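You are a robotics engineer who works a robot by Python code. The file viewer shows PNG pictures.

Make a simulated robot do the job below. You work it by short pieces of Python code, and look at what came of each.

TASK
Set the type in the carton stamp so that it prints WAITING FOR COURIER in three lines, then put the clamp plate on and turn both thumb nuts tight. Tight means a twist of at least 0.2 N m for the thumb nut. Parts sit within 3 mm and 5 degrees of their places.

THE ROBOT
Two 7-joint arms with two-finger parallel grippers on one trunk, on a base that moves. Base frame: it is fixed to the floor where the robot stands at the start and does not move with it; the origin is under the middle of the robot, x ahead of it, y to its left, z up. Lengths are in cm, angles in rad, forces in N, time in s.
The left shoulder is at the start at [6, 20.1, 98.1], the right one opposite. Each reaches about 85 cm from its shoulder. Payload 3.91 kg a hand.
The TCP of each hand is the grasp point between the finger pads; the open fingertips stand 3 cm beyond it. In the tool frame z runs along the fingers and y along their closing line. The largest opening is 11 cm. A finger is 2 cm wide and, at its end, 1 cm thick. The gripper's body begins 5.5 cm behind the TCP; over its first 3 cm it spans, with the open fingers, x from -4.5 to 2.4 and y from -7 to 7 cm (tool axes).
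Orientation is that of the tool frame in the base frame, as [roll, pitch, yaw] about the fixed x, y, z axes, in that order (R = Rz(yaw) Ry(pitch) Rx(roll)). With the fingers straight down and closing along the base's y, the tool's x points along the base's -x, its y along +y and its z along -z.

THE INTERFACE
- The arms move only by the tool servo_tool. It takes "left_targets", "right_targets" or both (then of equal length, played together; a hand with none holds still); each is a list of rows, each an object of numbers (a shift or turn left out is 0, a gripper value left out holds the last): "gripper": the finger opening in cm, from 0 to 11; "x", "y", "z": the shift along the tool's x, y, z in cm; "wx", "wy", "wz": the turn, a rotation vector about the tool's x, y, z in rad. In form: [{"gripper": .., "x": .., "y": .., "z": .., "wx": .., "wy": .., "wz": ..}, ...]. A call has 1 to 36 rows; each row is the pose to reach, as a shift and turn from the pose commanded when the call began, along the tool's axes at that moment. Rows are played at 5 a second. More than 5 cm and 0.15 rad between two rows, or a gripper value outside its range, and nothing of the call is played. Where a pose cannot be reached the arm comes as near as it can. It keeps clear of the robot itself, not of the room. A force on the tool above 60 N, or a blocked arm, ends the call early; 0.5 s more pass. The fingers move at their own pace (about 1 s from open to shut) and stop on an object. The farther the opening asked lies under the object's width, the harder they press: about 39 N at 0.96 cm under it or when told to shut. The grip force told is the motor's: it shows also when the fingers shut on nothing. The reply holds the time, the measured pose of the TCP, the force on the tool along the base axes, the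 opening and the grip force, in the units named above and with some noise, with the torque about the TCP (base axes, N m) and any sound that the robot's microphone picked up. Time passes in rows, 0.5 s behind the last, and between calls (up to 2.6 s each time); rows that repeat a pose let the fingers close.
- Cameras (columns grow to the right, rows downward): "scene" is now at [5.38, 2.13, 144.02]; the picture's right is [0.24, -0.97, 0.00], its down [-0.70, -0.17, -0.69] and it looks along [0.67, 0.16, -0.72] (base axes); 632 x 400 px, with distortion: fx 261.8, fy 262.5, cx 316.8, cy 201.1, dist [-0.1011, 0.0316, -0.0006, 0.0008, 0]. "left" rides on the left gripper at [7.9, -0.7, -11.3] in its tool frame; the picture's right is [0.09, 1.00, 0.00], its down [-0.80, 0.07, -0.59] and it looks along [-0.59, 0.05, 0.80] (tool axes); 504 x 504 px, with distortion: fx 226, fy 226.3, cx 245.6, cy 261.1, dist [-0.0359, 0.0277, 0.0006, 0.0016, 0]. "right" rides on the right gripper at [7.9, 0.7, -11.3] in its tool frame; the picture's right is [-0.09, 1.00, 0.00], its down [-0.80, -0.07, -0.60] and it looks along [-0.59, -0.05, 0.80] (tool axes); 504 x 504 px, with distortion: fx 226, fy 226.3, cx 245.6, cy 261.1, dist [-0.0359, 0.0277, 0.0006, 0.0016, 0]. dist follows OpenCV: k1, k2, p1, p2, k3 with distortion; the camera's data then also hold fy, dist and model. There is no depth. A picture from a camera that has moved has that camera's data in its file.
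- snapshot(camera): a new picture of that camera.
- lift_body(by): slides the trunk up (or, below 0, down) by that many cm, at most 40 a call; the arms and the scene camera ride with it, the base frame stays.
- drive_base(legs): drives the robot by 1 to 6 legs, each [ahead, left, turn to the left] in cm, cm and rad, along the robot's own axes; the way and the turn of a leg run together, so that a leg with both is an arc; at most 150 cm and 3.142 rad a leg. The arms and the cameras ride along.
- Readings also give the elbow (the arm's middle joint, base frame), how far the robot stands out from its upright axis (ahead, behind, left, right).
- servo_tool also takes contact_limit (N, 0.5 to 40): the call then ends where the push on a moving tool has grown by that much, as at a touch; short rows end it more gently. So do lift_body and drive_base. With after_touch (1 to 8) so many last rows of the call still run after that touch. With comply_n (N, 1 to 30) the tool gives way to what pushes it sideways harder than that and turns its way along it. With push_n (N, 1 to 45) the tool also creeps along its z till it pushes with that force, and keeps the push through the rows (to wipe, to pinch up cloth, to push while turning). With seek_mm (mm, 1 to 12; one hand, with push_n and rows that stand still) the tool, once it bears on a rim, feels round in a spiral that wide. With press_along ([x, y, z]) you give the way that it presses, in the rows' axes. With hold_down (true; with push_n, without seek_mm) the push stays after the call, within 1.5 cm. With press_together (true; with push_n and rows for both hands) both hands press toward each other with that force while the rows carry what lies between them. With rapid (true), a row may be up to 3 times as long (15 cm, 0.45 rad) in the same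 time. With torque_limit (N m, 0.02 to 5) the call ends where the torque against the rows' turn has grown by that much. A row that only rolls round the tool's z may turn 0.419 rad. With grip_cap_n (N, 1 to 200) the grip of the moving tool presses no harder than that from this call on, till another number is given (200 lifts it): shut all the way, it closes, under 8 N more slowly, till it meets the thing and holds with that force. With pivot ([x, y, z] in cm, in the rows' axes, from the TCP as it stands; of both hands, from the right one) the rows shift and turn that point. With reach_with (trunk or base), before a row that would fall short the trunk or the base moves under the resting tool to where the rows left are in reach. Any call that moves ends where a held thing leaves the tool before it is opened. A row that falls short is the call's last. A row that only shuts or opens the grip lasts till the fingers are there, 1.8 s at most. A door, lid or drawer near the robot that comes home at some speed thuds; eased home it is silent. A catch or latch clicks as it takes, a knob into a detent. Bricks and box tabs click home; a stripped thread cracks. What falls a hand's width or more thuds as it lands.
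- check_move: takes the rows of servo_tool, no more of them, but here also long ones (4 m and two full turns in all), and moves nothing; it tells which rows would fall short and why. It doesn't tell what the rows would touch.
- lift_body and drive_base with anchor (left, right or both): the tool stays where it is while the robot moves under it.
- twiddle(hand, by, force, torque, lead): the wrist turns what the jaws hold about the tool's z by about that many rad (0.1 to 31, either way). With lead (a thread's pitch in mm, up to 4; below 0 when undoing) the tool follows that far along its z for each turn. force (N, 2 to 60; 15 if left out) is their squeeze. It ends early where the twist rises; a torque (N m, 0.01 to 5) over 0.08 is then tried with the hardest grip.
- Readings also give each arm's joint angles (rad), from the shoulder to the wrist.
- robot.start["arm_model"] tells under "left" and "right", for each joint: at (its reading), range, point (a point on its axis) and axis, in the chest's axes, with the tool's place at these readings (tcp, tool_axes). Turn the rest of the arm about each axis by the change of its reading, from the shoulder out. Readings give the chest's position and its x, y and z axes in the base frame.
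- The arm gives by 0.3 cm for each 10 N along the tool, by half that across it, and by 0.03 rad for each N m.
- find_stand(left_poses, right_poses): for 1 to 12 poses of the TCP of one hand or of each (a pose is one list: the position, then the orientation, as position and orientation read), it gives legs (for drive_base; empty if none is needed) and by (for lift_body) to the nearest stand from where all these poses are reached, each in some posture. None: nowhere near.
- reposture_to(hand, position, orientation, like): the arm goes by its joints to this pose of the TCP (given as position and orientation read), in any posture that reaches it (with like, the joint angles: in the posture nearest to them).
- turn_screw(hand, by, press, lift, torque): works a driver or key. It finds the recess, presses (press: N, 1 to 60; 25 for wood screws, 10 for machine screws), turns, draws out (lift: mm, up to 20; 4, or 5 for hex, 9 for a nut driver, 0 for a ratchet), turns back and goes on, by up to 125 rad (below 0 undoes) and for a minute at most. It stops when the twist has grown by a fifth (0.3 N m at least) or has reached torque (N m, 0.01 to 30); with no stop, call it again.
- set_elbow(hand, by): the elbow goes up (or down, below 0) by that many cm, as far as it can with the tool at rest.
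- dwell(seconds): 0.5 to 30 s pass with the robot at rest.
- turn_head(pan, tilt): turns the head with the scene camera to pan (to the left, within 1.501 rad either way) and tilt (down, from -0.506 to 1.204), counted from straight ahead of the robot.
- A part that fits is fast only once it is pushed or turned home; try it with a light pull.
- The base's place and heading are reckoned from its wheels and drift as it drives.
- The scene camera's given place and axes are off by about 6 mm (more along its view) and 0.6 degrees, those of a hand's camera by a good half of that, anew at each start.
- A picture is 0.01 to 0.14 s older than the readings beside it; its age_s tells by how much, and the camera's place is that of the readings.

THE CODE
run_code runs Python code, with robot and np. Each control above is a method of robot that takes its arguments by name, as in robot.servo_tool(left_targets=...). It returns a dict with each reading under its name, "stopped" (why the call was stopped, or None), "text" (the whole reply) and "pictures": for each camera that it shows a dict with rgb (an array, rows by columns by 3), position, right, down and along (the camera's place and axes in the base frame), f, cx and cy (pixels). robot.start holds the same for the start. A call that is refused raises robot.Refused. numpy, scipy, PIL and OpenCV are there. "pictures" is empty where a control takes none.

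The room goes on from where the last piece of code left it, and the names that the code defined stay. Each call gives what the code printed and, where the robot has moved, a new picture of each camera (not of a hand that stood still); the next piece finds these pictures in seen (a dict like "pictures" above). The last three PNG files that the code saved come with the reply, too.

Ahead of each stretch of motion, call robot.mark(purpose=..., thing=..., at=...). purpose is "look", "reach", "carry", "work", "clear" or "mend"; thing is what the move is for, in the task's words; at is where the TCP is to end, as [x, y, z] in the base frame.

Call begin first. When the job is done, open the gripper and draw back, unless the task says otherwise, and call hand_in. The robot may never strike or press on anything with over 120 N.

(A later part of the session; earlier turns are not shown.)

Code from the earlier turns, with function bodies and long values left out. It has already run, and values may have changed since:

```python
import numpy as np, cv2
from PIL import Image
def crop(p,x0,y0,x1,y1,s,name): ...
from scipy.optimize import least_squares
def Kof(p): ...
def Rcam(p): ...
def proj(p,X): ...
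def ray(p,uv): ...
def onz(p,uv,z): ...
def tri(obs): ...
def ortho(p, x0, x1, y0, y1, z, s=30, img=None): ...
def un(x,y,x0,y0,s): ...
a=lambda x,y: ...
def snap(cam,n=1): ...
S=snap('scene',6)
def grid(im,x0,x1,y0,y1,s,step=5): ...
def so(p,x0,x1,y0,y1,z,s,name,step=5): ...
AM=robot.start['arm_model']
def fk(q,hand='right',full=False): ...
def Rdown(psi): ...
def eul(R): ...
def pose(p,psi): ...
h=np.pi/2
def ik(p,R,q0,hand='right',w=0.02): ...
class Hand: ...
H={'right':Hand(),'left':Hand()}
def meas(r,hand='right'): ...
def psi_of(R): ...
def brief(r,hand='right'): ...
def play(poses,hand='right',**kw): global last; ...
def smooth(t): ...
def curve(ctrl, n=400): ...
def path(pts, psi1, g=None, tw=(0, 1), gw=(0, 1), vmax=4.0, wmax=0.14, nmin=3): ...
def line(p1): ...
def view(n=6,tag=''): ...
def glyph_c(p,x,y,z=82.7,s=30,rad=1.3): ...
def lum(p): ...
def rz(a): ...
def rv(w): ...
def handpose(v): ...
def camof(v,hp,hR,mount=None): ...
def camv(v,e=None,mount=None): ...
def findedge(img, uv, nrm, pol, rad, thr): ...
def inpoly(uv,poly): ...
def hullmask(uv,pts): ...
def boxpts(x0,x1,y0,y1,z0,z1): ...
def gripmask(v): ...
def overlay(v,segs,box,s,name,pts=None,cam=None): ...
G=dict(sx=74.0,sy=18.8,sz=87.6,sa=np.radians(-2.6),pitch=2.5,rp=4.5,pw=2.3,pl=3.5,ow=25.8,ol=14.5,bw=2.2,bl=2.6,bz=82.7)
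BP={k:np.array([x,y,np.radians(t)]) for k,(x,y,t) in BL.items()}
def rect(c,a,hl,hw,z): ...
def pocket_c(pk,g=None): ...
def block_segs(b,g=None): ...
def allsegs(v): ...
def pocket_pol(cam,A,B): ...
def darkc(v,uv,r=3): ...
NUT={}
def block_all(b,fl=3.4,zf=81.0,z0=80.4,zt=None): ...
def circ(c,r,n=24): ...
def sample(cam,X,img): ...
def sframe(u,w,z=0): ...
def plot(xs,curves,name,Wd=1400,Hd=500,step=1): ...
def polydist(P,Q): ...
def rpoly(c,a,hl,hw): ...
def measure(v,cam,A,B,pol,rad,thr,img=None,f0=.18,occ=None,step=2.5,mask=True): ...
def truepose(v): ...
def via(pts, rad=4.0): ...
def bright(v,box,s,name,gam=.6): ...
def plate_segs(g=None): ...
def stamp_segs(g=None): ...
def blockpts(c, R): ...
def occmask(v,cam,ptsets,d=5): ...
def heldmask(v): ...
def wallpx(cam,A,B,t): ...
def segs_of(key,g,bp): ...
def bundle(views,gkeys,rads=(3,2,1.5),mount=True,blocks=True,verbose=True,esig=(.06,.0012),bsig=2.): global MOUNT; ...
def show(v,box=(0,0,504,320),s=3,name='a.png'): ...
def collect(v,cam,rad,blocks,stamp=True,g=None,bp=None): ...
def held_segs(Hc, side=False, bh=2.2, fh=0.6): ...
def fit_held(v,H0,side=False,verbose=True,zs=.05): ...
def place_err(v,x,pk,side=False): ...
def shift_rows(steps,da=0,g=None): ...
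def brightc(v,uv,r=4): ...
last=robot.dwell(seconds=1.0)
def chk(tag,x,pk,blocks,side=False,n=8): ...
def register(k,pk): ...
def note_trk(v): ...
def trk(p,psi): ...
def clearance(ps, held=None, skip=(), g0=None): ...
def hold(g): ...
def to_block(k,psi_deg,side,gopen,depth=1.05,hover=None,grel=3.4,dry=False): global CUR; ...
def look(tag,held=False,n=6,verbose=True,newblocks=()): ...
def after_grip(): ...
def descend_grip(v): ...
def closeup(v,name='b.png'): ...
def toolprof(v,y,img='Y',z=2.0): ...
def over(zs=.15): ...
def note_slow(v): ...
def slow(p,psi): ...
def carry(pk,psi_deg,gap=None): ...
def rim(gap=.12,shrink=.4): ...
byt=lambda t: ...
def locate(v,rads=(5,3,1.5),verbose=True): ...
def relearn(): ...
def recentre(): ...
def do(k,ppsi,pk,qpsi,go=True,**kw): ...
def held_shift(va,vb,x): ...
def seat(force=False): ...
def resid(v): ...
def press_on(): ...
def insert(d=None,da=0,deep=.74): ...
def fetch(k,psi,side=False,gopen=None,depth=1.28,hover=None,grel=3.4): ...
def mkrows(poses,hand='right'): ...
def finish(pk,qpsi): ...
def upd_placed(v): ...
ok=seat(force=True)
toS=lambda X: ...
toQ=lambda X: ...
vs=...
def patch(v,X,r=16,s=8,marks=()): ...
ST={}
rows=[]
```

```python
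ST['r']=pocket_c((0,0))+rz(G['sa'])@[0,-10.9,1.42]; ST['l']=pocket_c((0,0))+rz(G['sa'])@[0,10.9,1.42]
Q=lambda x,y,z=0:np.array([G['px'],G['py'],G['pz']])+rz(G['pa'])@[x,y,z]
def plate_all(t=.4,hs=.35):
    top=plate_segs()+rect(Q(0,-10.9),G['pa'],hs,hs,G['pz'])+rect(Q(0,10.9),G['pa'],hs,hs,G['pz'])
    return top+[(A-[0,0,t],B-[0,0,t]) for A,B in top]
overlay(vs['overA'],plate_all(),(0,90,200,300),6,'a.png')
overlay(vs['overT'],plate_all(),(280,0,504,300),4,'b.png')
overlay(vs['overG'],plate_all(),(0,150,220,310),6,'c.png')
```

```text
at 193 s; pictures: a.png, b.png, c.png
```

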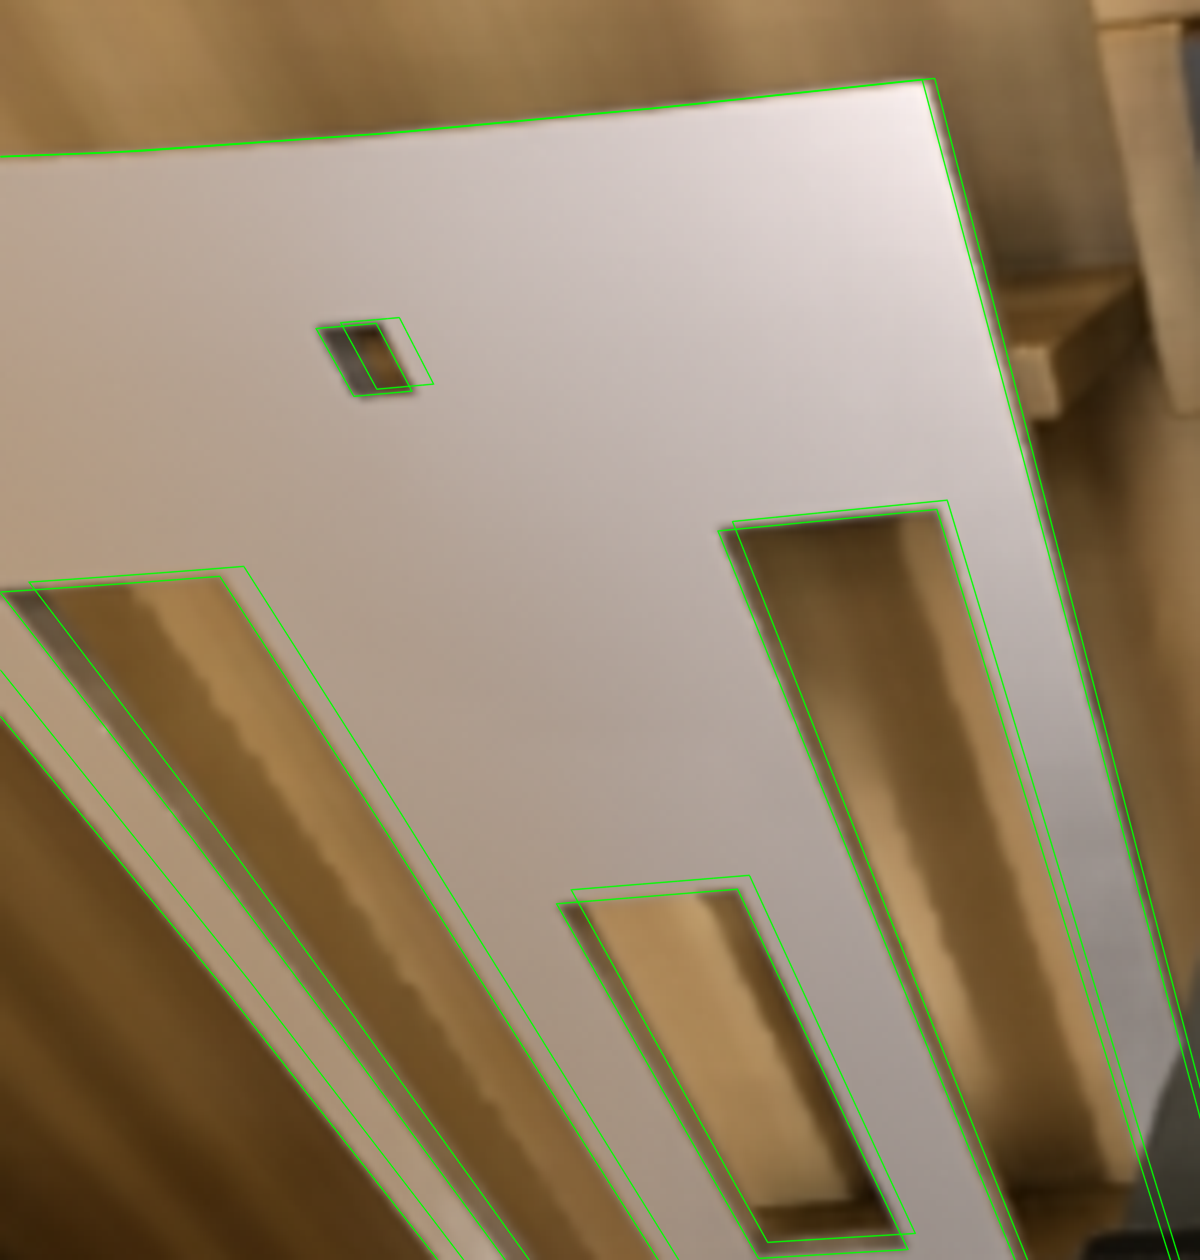

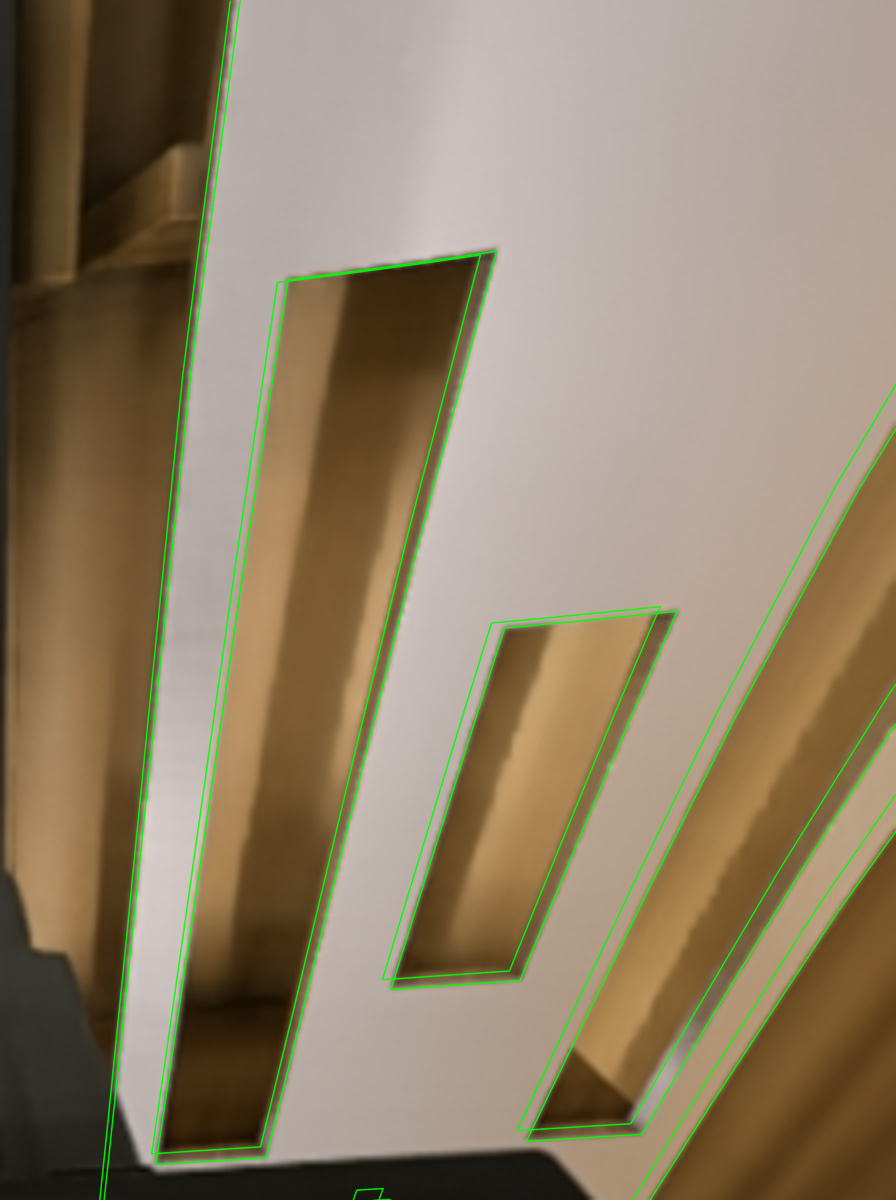

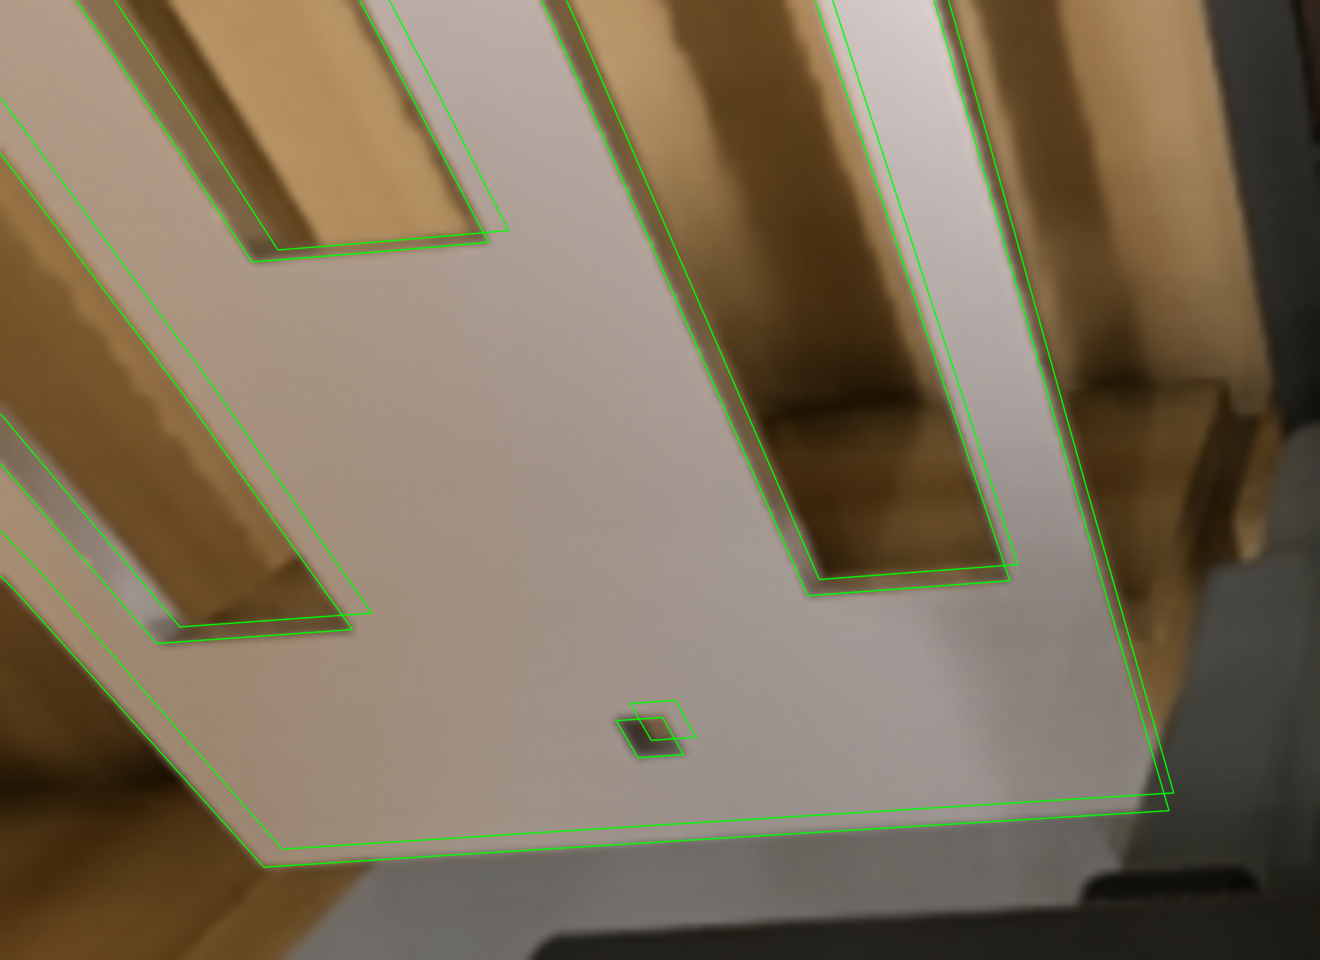

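```python
v=byt('gripR3')[0]; c=camv(v)
print('trunk outline at bench height',onz(c,[(341,288),(350,245),(362,205)],80),onz(c,[(341,288)],76))
print('bench edge',onz(c,[(305,285),(322,50)],80.3))
v=byt('gripF')[0]; c=camv(v); print('trunk',onz(c,[(102,205),(95,130),(82,50)],80))
Sx=snap('scene',6)
print('shelf corner',tri([(S,(288,103)),(Sx,(244,101))]), tri([(S,(302,85)),(Sx,(246,69))]))
print('post foot',onz(Sx,[(253,133)],80.3),'roll',tri([(S,(392,178)),(Sx,(378,151))]))
crop(Sx,230,50,430,200,6,'a.png'); crop(S,270,70,420,190,8,'b.png')
for dx in (4,5,6):
    ch=np.array([20+dx,30.6,98.1]); print(dx,[ (np.round(ik(np.array(p)-ch,Rdown(1.53),np.array(last['right_joint angles']))[0],2).tolist(),round(ik(np.array(p)-ch,Rdown(1.53),np.array(last['right_joint angles']))[1],2)) for p in([91.1,16.4,90.7],[91.1,16.4,94.5])])
```

```text
trunk outline at bench height [[39.86251933 25.92139326 80.        ]
 [39.79057825 20.9943379  80.        ]
 [39.4597531  17.48048524 80.        ]] [[37.99339052 29.90328609 76.        ]]
bench edge [[43.42713023 24.85723828 80.3       ]
 [43.28346637  8.5363404  80.3       ]]
trunk [[37.13167164 10.91189695 80.        ]
 [38.74402391 15.73735028 80.        ]
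 [39.7188792  19.20776019 80.        ]]
shelf corner (array([99.0503861 , 37.02095742, 96.30720473]), [array([-0.1,  0.3]), array([ 0.1, -0.4])]) (array([115.4364431 ,  35.71980004,  97.70862283]), [array([ 0.3, -0.8]), array([-0.1,  1.1])])
post foot [[102.94029528  37.04299949  80.3       ]] roll (array([92.80123992, -9.00471347, 71.9215076 ]), [array([ 0.2, -0.3]), array([-0.1,  0.3])])
4 [([-0.01, 1.21, 0.66, 0.51, -0.94, 1.63, -1.21], np.float64(0.0)), ([-0.07, 1.21, 0.66, 0.39, -0.95, 1.72, -1.26], np.float64(0.0))]
5 [([0.02, 1.17, 0.67, 0.62, -0.94, 1.6, -1.17], np.float64(0.0)), ([-0.03, 1.15, 0.67, 0.52, -0.94, 1.69, -1.21], np.float64(0.0))]
6 [([0.04, 1.13, 0.67, 0.71, -0.93, 1.57, -1.13], np.float64(0.0)), ([0.0, 1.11, 0.68, 0.62, -0.92, 1.66, -1.16], np.float64(0.0))]
at 193 s; pictures: a.png, b.png
```

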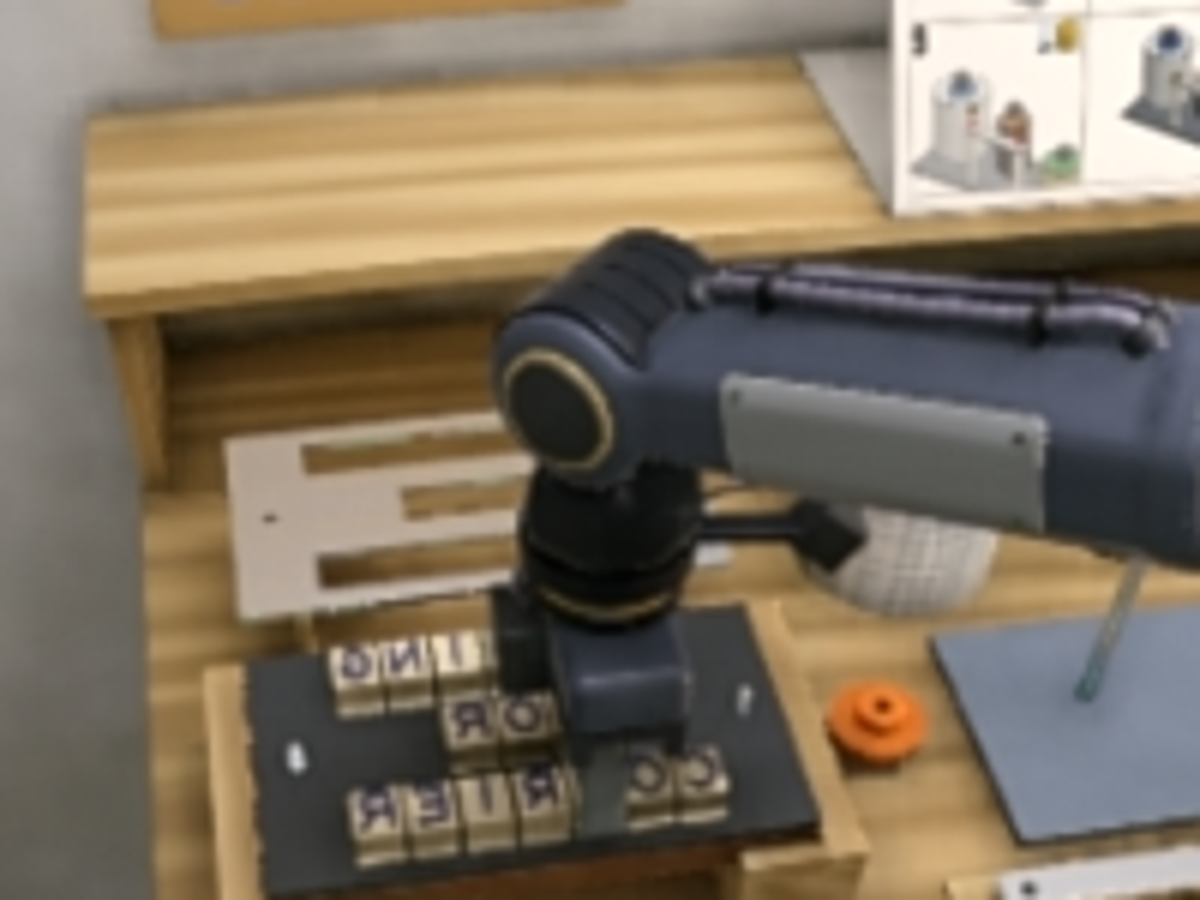

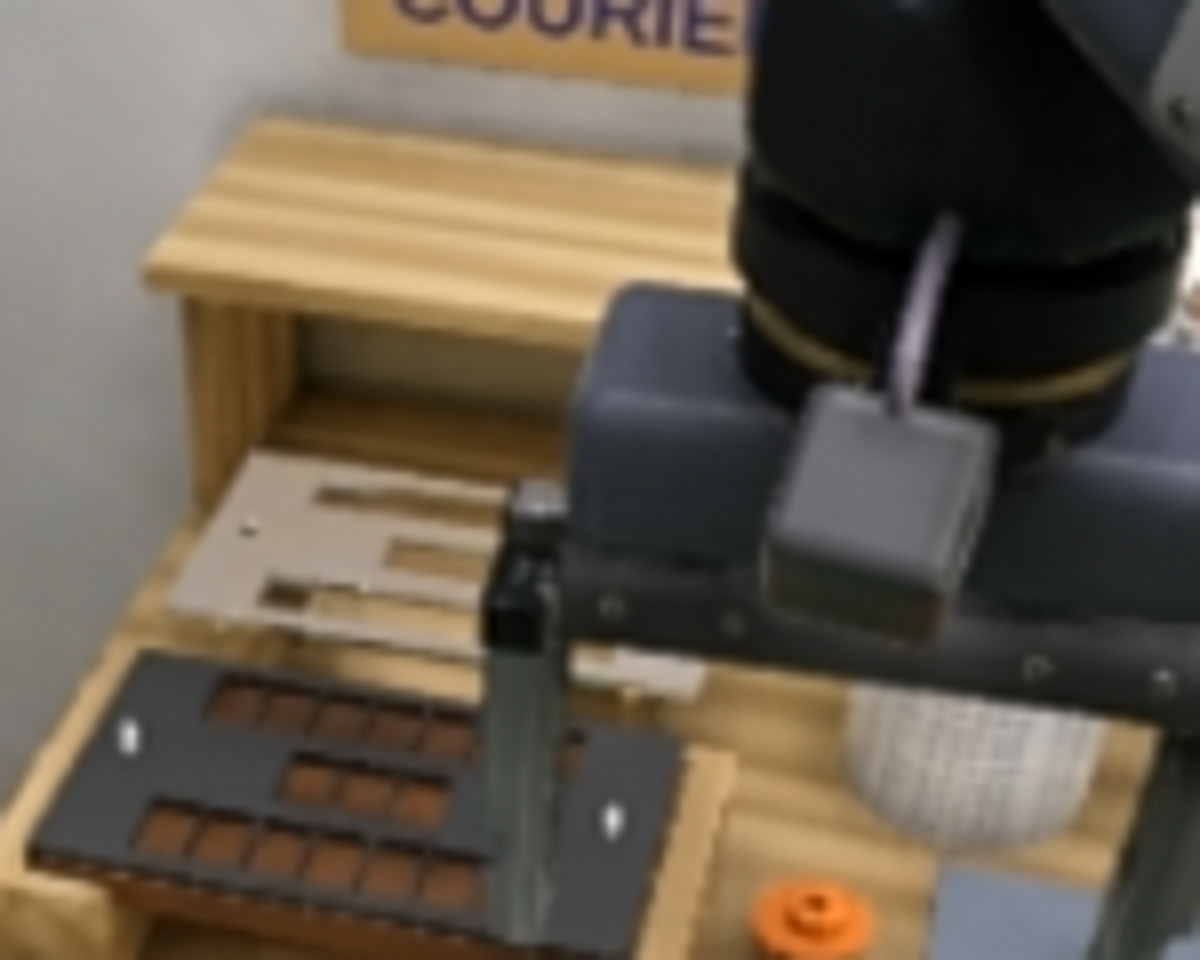

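```python
print('chest lamp',tri([(camv(vs['overF']),un(1460,840,0,0,3)),(camv(byt('overE')[0]),un(1481,741,0,0,3)),(camv(vs['overU']),un(1364,843,0,0,3))]))
ax=lambda x,y:un(x,y,230,50,6); bx=lambda x,y:un(x,y,270,70,8)
def refine(p,pts):
    def f(x):
        c=dict(p); c['position']=p['position']+x[:3]; c['right'],c['down'],c['along']=Rcam(p)@rv(x[3:]).T
        f.c=c; return np.r_[(proj(c,[X for X,_ in pts])-np.array([u for _,u in pts])).ravel()/.4,x[:3]/.8,x[3:]/.012]
    r_=least_squares(f,np.zeros(6)); f(r_.x); print(np.round(r_.x,3),np.round(r_.fun[:-6]*.4,1)); return f.c
Sp=lambda x,y,z=0:pocket_c((0,0))+rz(G['sa'])@[x,y,z]
cx=refine(Sx,[(Q(7.27,12.92),ax(226,440)),(Q(-7.27,12.92),ax(241,617)),(Q(0,10.9),ax(270,517)),(Sp(7.35,13),ax(245,660)),(Sp(7.35,-13),ax(744,604)),(Sp(-7.35,-13),ax(820,824)),(NUT['n1'],darkc(Sx,(303,250.5),2)),(NUT['n2'],darkc(Sx,(379,229),2))])
c0=refine(S,[(Q(7.27,12.92),bx(251,452)),(Q(-7.27,12.92),bx(167,607)),(Q(0,10.9),bx(249,528)),(Sp(7.35,13),bx(143,650)),(Sp(7.35,-13),bx(686,744)),(Sp(-7.35,13),bx(30,848)),(NUT['n1'],un(340,718,220,100,6)),(NUT['n2'],un(752,763,220,100,6))])
X,e=tri([(c0,bx(142,268)),(cx,ax(82,296))]); print('shelf top corner',X,e)
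print('under corner',tri([(c0,bx(150,290)),(cx,ax(92,318))]))
print('post top',tri([(c0,bx(183,298)),(cx,ax(107,321))]),'post foot',onz(cx,[ax(143,490),ax(167,488)],80.3))
print('front edge',onz(cx,[ax(82,296),ax(500,256),ax(900,222)],X[2]),onz(c0,[bx(142,268),bx(590,325)],X[2]))
```

```text
chest lamp (array([37.64446397, 36.58104739, 77.84072243]), [array([ 0. , -0.7]), array([0.3, 0.2]), array([-0.3,  0.5])])
[-0.558  0.228  1.619 -0.008  0.    -0.009] [ 0.1 -0.1 -0.1 -0.1  0.1  0.3 -0.3  0.2  0.2 -0.1  0.6 -0.4 -0.3 -0.
 -0.2  0.2]
[-0.823  0.054  1.835 -0.005  0.    -0.014] [ 0.6  0.3 -0.6 -0.   0.1  0.6 -0.  -0.3  0.5 -0.4 -0.6 -0.4  0.2  0.2
 -0.   0.1]
shelf top corner [100.92636392  36.56176451  96.95384585] [array([ 0. , -0.1]), array([-0. ,  0.1])]
under corner (array([100.93413971,  36.26901236,  95.67899244]), [array([-0.1,  0.1]), array([ 0. , -0.2])])
post top (array([104.19398702,  35.70681617,  93.51903529]), [array([-0.3,  0.5]), array([ 0.1, -0.8])]) post foot [[105.37170265  36.00355863  80.3       ]
 [105.23810669  34.49905219  80.3       ]]
front edge [[101.00734059  36.55251065  96.95384585]
 [100.0106149   14.10741469  96.95384585]
 [ 99.37792567  -8.70980194  96.95384585]] [[100.83306227  36.55146105  96.95384585]
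 [100.0785482   13.34533157  96.95384585]]
at 193 s; pictures: none, as the robot has not moved
```

```python
hd=H['right']; p0=hd.p.copy()
robot.mark(purpose='reach',thing='clamp plate',at=[90.85,16.4,90.7])
hd.g=3.4
ps=hold(3.4)+path(via([p0,[p0[0],p0[1],96.5],[76,16.5,99.5]],[3]),G['pa']+h,g=7.5,tw=(.3,1),gw=(.35,1),vmax=4)
print(clearance(ps),robot.check_move(right_targets=mkrows(ps))['text'])
r=play(ps); v=look('allset',n=10); VA=v
so(camv(v),64,83,4,33,G['sz']+1.5,44,'a.png',2)
r=robot.drive_base(legs=[[0,0,0.25]],anchor='right'); last=r; print(r['text'])
```

```text
{'stamp': 0.09, '@O1': 0.45, '@F': 0.37, '@R3': 0.48, '@U': 0.37} every row is in reach
t 195.8 stop None p [75.89 16.37 99.61] dp [-0.11 -0.13  0.11] dw [ 0.0022  0.0035 -0.0006] F [-0.1, 0.2, -0.1] T [-0.01, -0.01, 0.02] w 7.52 gf 0.0 q [0.129, 0.784, 0.756, 1.133, -0.808, 1.592, -0.953] {}
allset {'B': (86, 0.14), 'S': (110, 0.18), '@': (318, 0.16), 'Q': (110, 0.19)} [-0.035  0.09  -0.004 -0.001 -0.001 -0.   ]
  track [-0.133 -0.021  0.121] [ 0.0005  0.0004 -0.0005]
clock: 198.4
left_position: [48.36, 73.91, 112.86]
left_orientation: [-3.142, -0.001, -2.892]
left_force: [0.1, -0.3, -0.2]
left_torque: [-0.02, 0.02, 0.01]
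left_grip_width: 11.0
left_finger_force: 0.0
left_joint angles: [0.079, 0.038, 0.023, 1.386, -0.353, 1.689, -0.105]
left_elbow: [18.98, 63.51, 129.7]
right_position: [75.97, 16.21, 99.57]
right_orientation: [3.138, 0.002, -1.615]
right_force: [-0.4, 0.0, 0.0]
right_torque: [-0.02, 0.0, -0.04]
right_grip_width: 7.52
right_finger_force: 0.0
right_joint angles: [0.48, 0.529, 0.756, 1.368, -0.696, 1.485, -0.958]
right_elbow: [49.42, -0.58, 122.89]
trunk travel left (down, up): [-42.5, 16.5]
robot x, y, heading: [19.88, 30.65, 0.253]
stands out: [56.9, 28.7, 42.0, 45.3]
chest position: [19.97, 30.55, 98.13]
chest axes: [[0.9692, 0.2462, -0.0016], [-0.2462, 0.9692, 0.0], [0.0016, 0.0004, 1.0]]
head pan, tilt: [-0.201, 0.948]
at 198 s; pictures: scene, right, left, a.png
```

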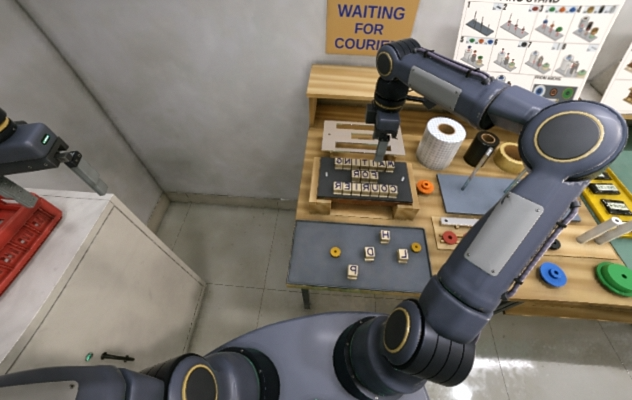

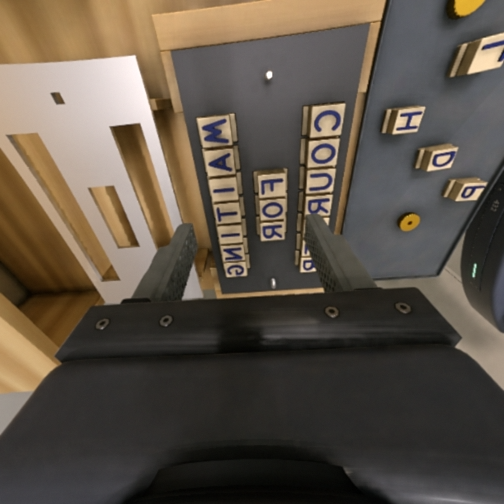

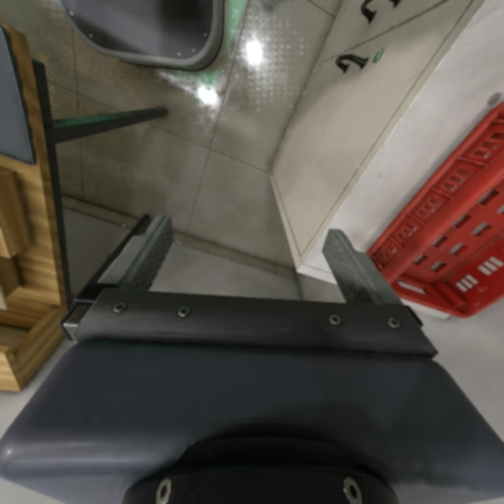

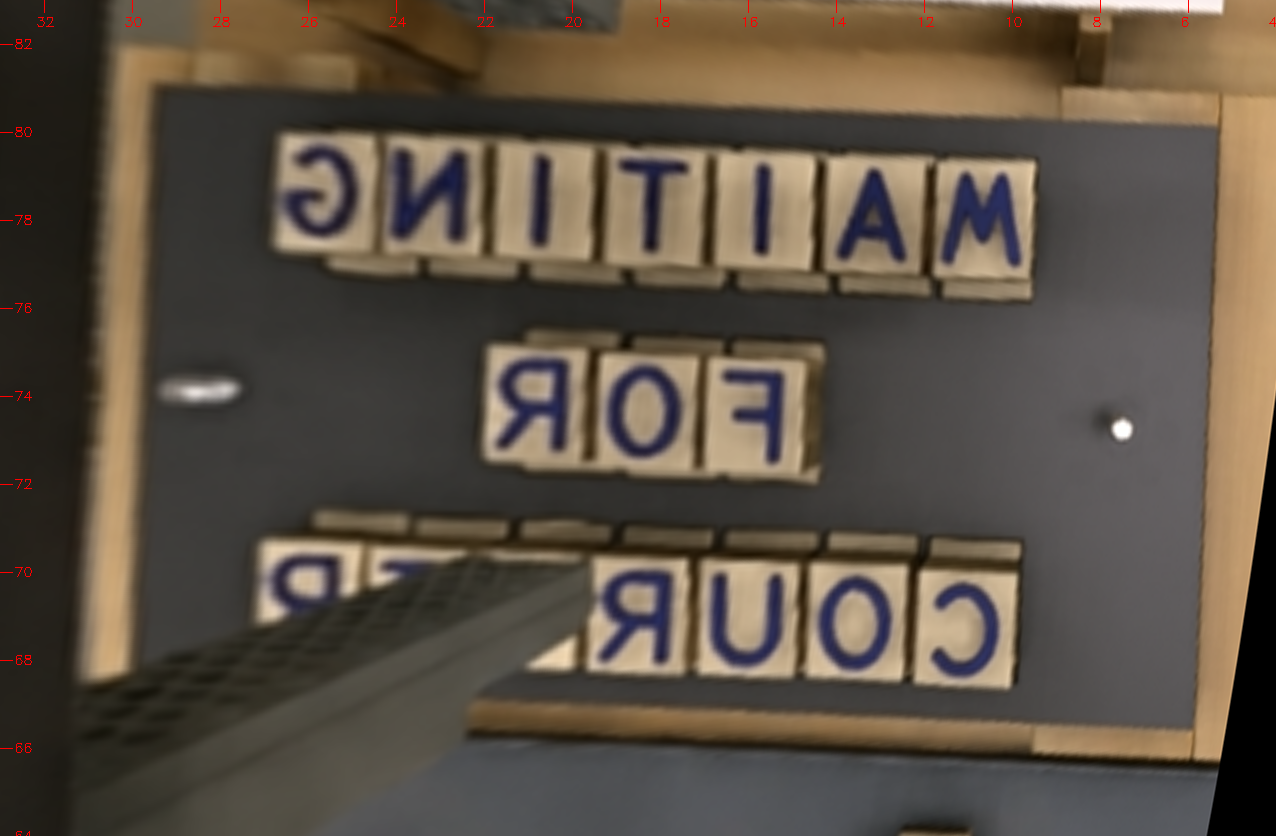

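```python
import inspect
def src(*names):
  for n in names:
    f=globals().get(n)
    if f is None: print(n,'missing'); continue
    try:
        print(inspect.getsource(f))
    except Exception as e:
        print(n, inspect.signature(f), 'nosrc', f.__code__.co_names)
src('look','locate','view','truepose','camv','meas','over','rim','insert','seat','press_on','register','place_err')
print(CUR.keys())
print(G)
```

```text
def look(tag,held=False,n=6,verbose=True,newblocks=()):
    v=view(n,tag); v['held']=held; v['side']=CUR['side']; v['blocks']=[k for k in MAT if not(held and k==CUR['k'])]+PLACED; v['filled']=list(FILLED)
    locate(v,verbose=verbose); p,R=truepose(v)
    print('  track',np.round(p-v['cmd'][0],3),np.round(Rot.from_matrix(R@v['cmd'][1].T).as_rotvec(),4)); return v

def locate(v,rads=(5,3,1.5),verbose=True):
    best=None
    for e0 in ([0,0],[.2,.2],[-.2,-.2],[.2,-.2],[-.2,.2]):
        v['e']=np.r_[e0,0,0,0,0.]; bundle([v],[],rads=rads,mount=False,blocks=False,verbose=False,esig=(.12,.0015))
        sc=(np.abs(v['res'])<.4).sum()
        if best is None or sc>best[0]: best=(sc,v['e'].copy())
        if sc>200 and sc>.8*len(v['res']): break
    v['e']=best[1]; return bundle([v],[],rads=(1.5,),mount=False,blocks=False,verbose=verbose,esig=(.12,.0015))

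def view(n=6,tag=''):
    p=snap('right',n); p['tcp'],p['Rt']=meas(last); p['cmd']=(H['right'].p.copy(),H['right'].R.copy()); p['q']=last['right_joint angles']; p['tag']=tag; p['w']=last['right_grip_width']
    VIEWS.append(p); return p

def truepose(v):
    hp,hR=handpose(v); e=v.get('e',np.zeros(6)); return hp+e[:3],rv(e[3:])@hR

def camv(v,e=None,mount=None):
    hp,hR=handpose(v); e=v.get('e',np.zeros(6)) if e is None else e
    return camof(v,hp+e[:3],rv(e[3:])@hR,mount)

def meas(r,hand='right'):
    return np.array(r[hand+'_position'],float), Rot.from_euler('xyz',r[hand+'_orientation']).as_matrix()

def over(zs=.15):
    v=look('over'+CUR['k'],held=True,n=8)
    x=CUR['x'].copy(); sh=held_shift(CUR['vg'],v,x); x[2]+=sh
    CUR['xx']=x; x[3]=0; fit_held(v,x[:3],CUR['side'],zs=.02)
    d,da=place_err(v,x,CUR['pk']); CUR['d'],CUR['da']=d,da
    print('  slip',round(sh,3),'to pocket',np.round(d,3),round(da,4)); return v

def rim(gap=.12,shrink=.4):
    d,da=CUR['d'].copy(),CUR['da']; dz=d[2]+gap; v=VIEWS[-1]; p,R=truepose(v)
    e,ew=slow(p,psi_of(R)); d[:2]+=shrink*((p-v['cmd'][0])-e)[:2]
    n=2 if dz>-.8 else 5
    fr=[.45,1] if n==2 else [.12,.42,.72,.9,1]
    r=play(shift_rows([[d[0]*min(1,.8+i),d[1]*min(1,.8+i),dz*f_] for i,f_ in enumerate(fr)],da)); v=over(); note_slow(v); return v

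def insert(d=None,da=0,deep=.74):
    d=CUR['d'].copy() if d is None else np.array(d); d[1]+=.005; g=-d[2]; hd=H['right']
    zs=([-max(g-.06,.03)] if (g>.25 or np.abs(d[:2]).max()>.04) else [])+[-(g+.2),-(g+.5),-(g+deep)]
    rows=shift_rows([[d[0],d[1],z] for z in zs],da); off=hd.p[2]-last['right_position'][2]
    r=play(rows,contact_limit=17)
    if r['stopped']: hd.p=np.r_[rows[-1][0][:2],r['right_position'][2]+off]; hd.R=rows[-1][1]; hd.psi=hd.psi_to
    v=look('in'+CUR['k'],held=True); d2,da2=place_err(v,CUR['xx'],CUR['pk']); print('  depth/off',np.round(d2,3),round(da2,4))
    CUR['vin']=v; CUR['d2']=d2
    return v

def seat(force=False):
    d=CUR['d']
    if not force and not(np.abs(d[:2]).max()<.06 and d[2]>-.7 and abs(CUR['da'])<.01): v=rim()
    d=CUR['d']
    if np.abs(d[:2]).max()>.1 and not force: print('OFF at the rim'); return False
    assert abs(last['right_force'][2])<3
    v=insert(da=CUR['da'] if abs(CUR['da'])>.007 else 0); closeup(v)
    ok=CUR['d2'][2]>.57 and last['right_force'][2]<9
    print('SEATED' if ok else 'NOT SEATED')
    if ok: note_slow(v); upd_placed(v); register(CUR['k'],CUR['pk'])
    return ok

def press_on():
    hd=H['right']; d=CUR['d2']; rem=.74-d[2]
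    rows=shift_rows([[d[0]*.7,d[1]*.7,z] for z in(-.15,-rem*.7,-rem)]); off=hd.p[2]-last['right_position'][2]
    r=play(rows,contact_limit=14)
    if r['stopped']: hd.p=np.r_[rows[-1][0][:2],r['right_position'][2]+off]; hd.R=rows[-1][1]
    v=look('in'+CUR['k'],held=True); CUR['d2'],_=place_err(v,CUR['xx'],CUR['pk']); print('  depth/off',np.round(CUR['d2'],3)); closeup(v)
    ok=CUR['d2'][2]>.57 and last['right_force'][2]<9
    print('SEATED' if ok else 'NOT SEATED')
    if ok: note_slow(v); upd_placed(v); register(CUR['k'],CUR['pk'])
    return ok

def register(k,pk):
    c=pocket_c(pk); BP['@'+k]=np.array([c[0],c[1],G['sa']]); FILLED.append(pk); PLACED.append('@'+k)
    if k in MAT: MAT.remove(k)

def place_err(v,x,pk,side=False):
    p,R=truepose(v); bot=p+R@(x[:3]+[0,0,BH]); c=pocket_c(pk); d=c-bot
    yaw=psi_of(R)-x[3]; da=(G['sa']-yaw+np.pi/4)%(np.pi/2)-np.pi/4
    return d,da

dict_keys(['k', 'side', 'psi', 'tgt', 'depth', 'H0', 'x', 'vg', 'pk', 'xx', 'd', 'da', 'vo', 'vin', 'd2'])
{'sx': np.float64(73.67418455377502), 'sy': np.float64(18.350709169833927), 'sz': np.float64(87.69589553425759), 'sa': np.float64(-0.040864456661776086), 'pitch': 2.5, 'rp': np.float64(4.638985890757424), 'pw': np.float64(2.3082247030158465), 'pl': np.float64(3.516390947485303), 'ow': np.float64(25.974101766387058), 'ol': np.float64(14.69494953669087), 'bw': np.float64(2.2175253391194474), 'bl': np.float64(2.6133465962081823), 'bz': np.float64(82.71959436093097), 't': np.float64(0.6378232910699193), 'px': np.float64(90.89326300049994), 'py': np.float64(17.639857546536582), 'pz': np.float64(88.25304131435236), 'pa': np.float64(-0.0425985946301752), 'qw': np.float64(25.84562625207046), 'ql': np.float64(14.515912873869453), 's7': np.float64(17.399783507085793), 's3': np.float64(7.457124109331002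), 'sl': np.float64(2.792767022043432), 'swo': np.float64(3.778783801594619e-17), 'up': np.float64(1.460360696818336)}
at 198 s; pictures: none, as the robot has not moved
```

```python
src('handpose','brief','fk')
v=look('afterturn',n=8)
print(truepose(v), handpose(v))
show(v,box=(0,0,504,504),s=2)
so(camv(v),64,83,4,33,G['sz']+1.5,44,'b.png',2)
print(BP['@W'],pocket_c((1,-3)))
```

```text
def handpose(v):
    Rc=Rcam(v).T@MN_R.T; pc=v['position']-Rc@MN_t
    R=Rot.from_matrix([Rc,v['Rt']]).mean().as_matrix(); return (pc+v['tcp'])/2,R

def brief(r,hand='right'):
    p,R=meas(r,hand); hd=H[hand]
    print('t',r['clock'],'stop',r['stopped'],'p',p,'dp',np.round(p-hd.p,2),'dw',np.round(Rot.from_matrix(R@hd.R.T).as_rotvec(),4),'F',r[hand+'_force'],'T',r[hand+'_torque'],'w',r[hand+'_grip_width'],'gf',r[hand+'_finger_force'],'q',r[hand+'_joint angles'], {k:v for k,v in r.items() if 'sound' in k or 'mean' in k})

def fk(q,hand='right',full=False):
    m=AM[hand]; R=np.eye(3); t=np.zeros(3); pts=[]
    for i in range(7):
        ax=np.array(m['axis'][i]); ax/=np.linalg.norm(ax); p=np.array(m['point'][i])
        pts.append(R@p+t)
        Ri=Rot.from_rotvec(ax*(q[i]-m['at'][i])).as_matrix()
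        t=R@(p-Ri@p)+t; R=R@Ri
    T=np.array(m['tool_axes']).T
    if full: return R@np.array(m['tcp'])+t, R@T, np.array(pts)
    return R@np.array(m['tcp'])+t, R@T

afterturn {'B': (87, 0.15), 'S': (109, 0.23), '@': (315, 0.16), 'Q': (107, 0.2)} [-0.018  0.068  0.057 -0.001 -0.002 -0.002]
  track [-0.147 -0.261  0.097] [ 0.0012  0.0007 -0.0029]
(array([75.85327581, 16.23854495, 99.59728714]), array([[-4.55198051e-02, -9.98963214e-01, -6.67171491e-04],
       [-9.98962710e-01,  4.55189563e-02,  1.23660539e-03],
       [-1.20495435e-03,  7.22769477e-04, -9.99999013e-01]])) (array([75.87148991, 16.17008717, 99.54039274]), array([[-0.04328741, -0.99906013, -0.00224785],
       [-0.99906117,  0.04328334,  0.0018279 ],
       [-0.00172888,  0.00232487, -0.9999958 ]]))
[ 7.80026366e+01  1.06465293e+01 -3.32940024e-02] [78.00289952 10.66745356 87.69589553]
at 198 s; pictures: a.png, b.png
```

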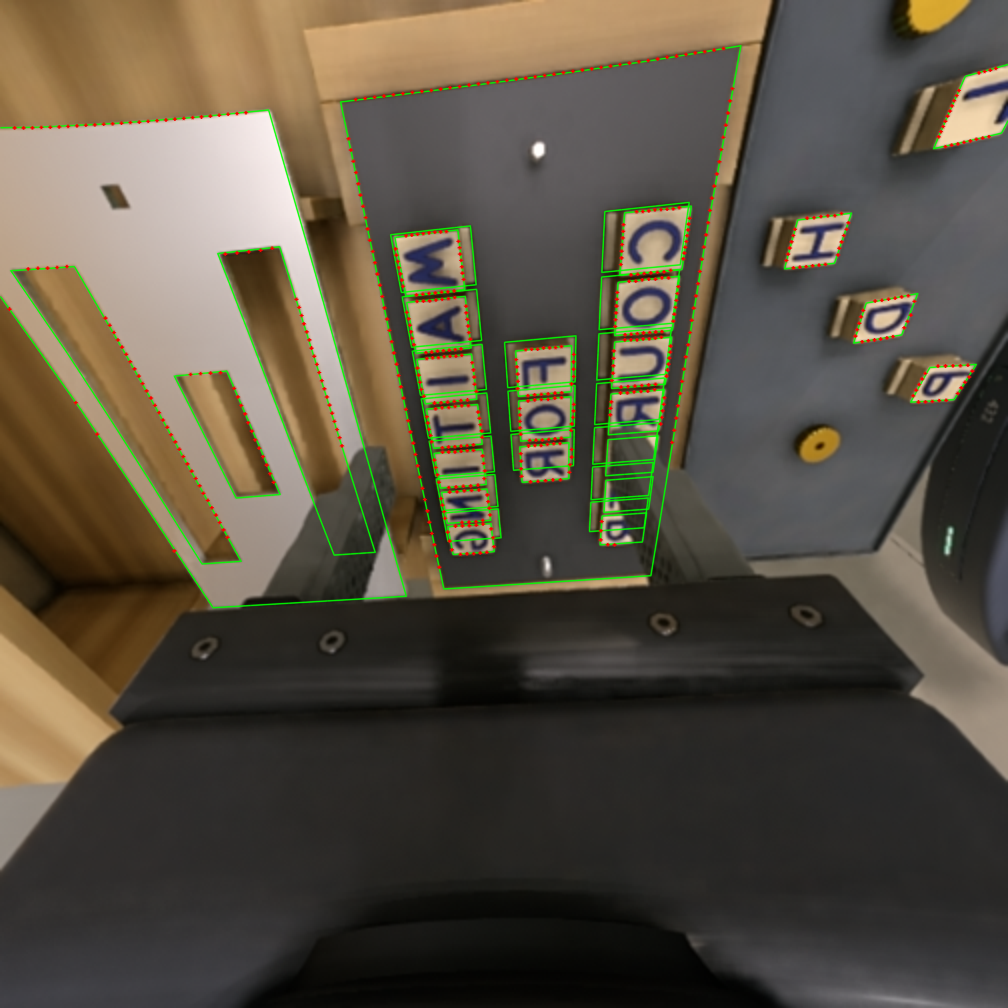

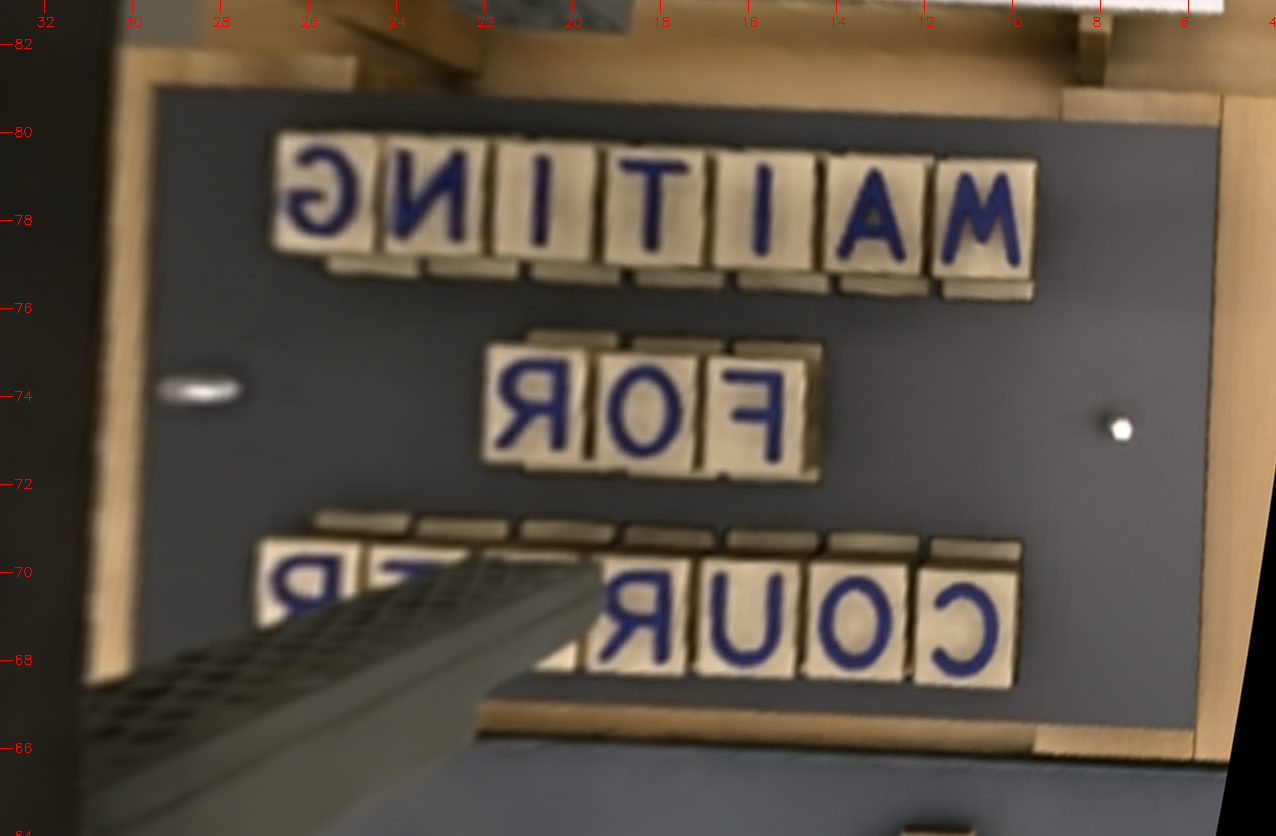

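```python
print(AM['right']['range'])
p,R=truepose(v); hd=H['right']
hd.p=p-np.array([-.1,-.05,.1]); hd.R=Rdown(psi_of(R)+.001); hd.psi=hd.psi_to=psi_of(hd.R); print(hd.p,np.degrees(hd.psi),hd.g)
sc=snap('scene',4)
Image.fromarray(sc['rgb']).resize((1896,1200),Image.LANCZOS).save('a.png')
def cm(pts,psis):
    ps=[(np.array(p_,float),Rdown(a_),None) for p_,a_ in zip(pts,psis)]
    r=robot.check_move(right_targets=mkrows(ps)); return r
a0=G['sa']+h
W=pocket_c((1,-3))
r=cm([[W[0],W[1],93],[W[0],W[1],90.9],[W[0],W[1],94]]+[[W[0],W[1],94]]*4+[[W[0],W[1],90.9],[W[0],W[1],95],[90.9,18.9,95],[90.9,18.9,90.7],[90.9,18.9,94],[73.7,19.6,94],[73.7,19.6,92.4]],[a0]*3+[a0-np.pi*i/4 for i in(1,2,3,4)]+[a0-np.pi]*7)
print({k:x for k,x in r.items() if k!='pictures'})
print(last['right_joint angles'],last.get('right_elbow'),[k for k in last])
```

```text
[[-2.25147, 2.25147], [-1.46608, 2.05949], [-2.56563, 2.56563], [0.03491, 2.6529], [-2.86234, 2.86234], [-2.00713, 2.00713], [-3.00197, 3.00197]]
[75.95327581 16.28854495 99.49728714] 87.44829964094178 7.5
{'stopped': None, 'text': 'every row is in reach', 'every row is in reach': ''}
[0.48, 0.529, 0.756, 1.368, -0.696, 1.485, -0.958] [49.42, -0.58, 122.89] ['stopped', 'text', 'clock', 'left_position', 'left_orientation', 'left_force', 'left_torque', 'left_grip_width', 'left_finger_force', 'left_joint angles', 'left_elbow', 'right_position', 'right_orientation', 'right_force', 'right_torque', 'right_grip_width', 'right_finger_force', 'right_joint angles', 'right_elbow', 'trunk travel left (down, up)', 'robot x, y, heading', 'stands out', 'chest position', 'chest axes', 'head pan, tilt', 'pictures']
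at 198 s; pictures: scene, a.png
```

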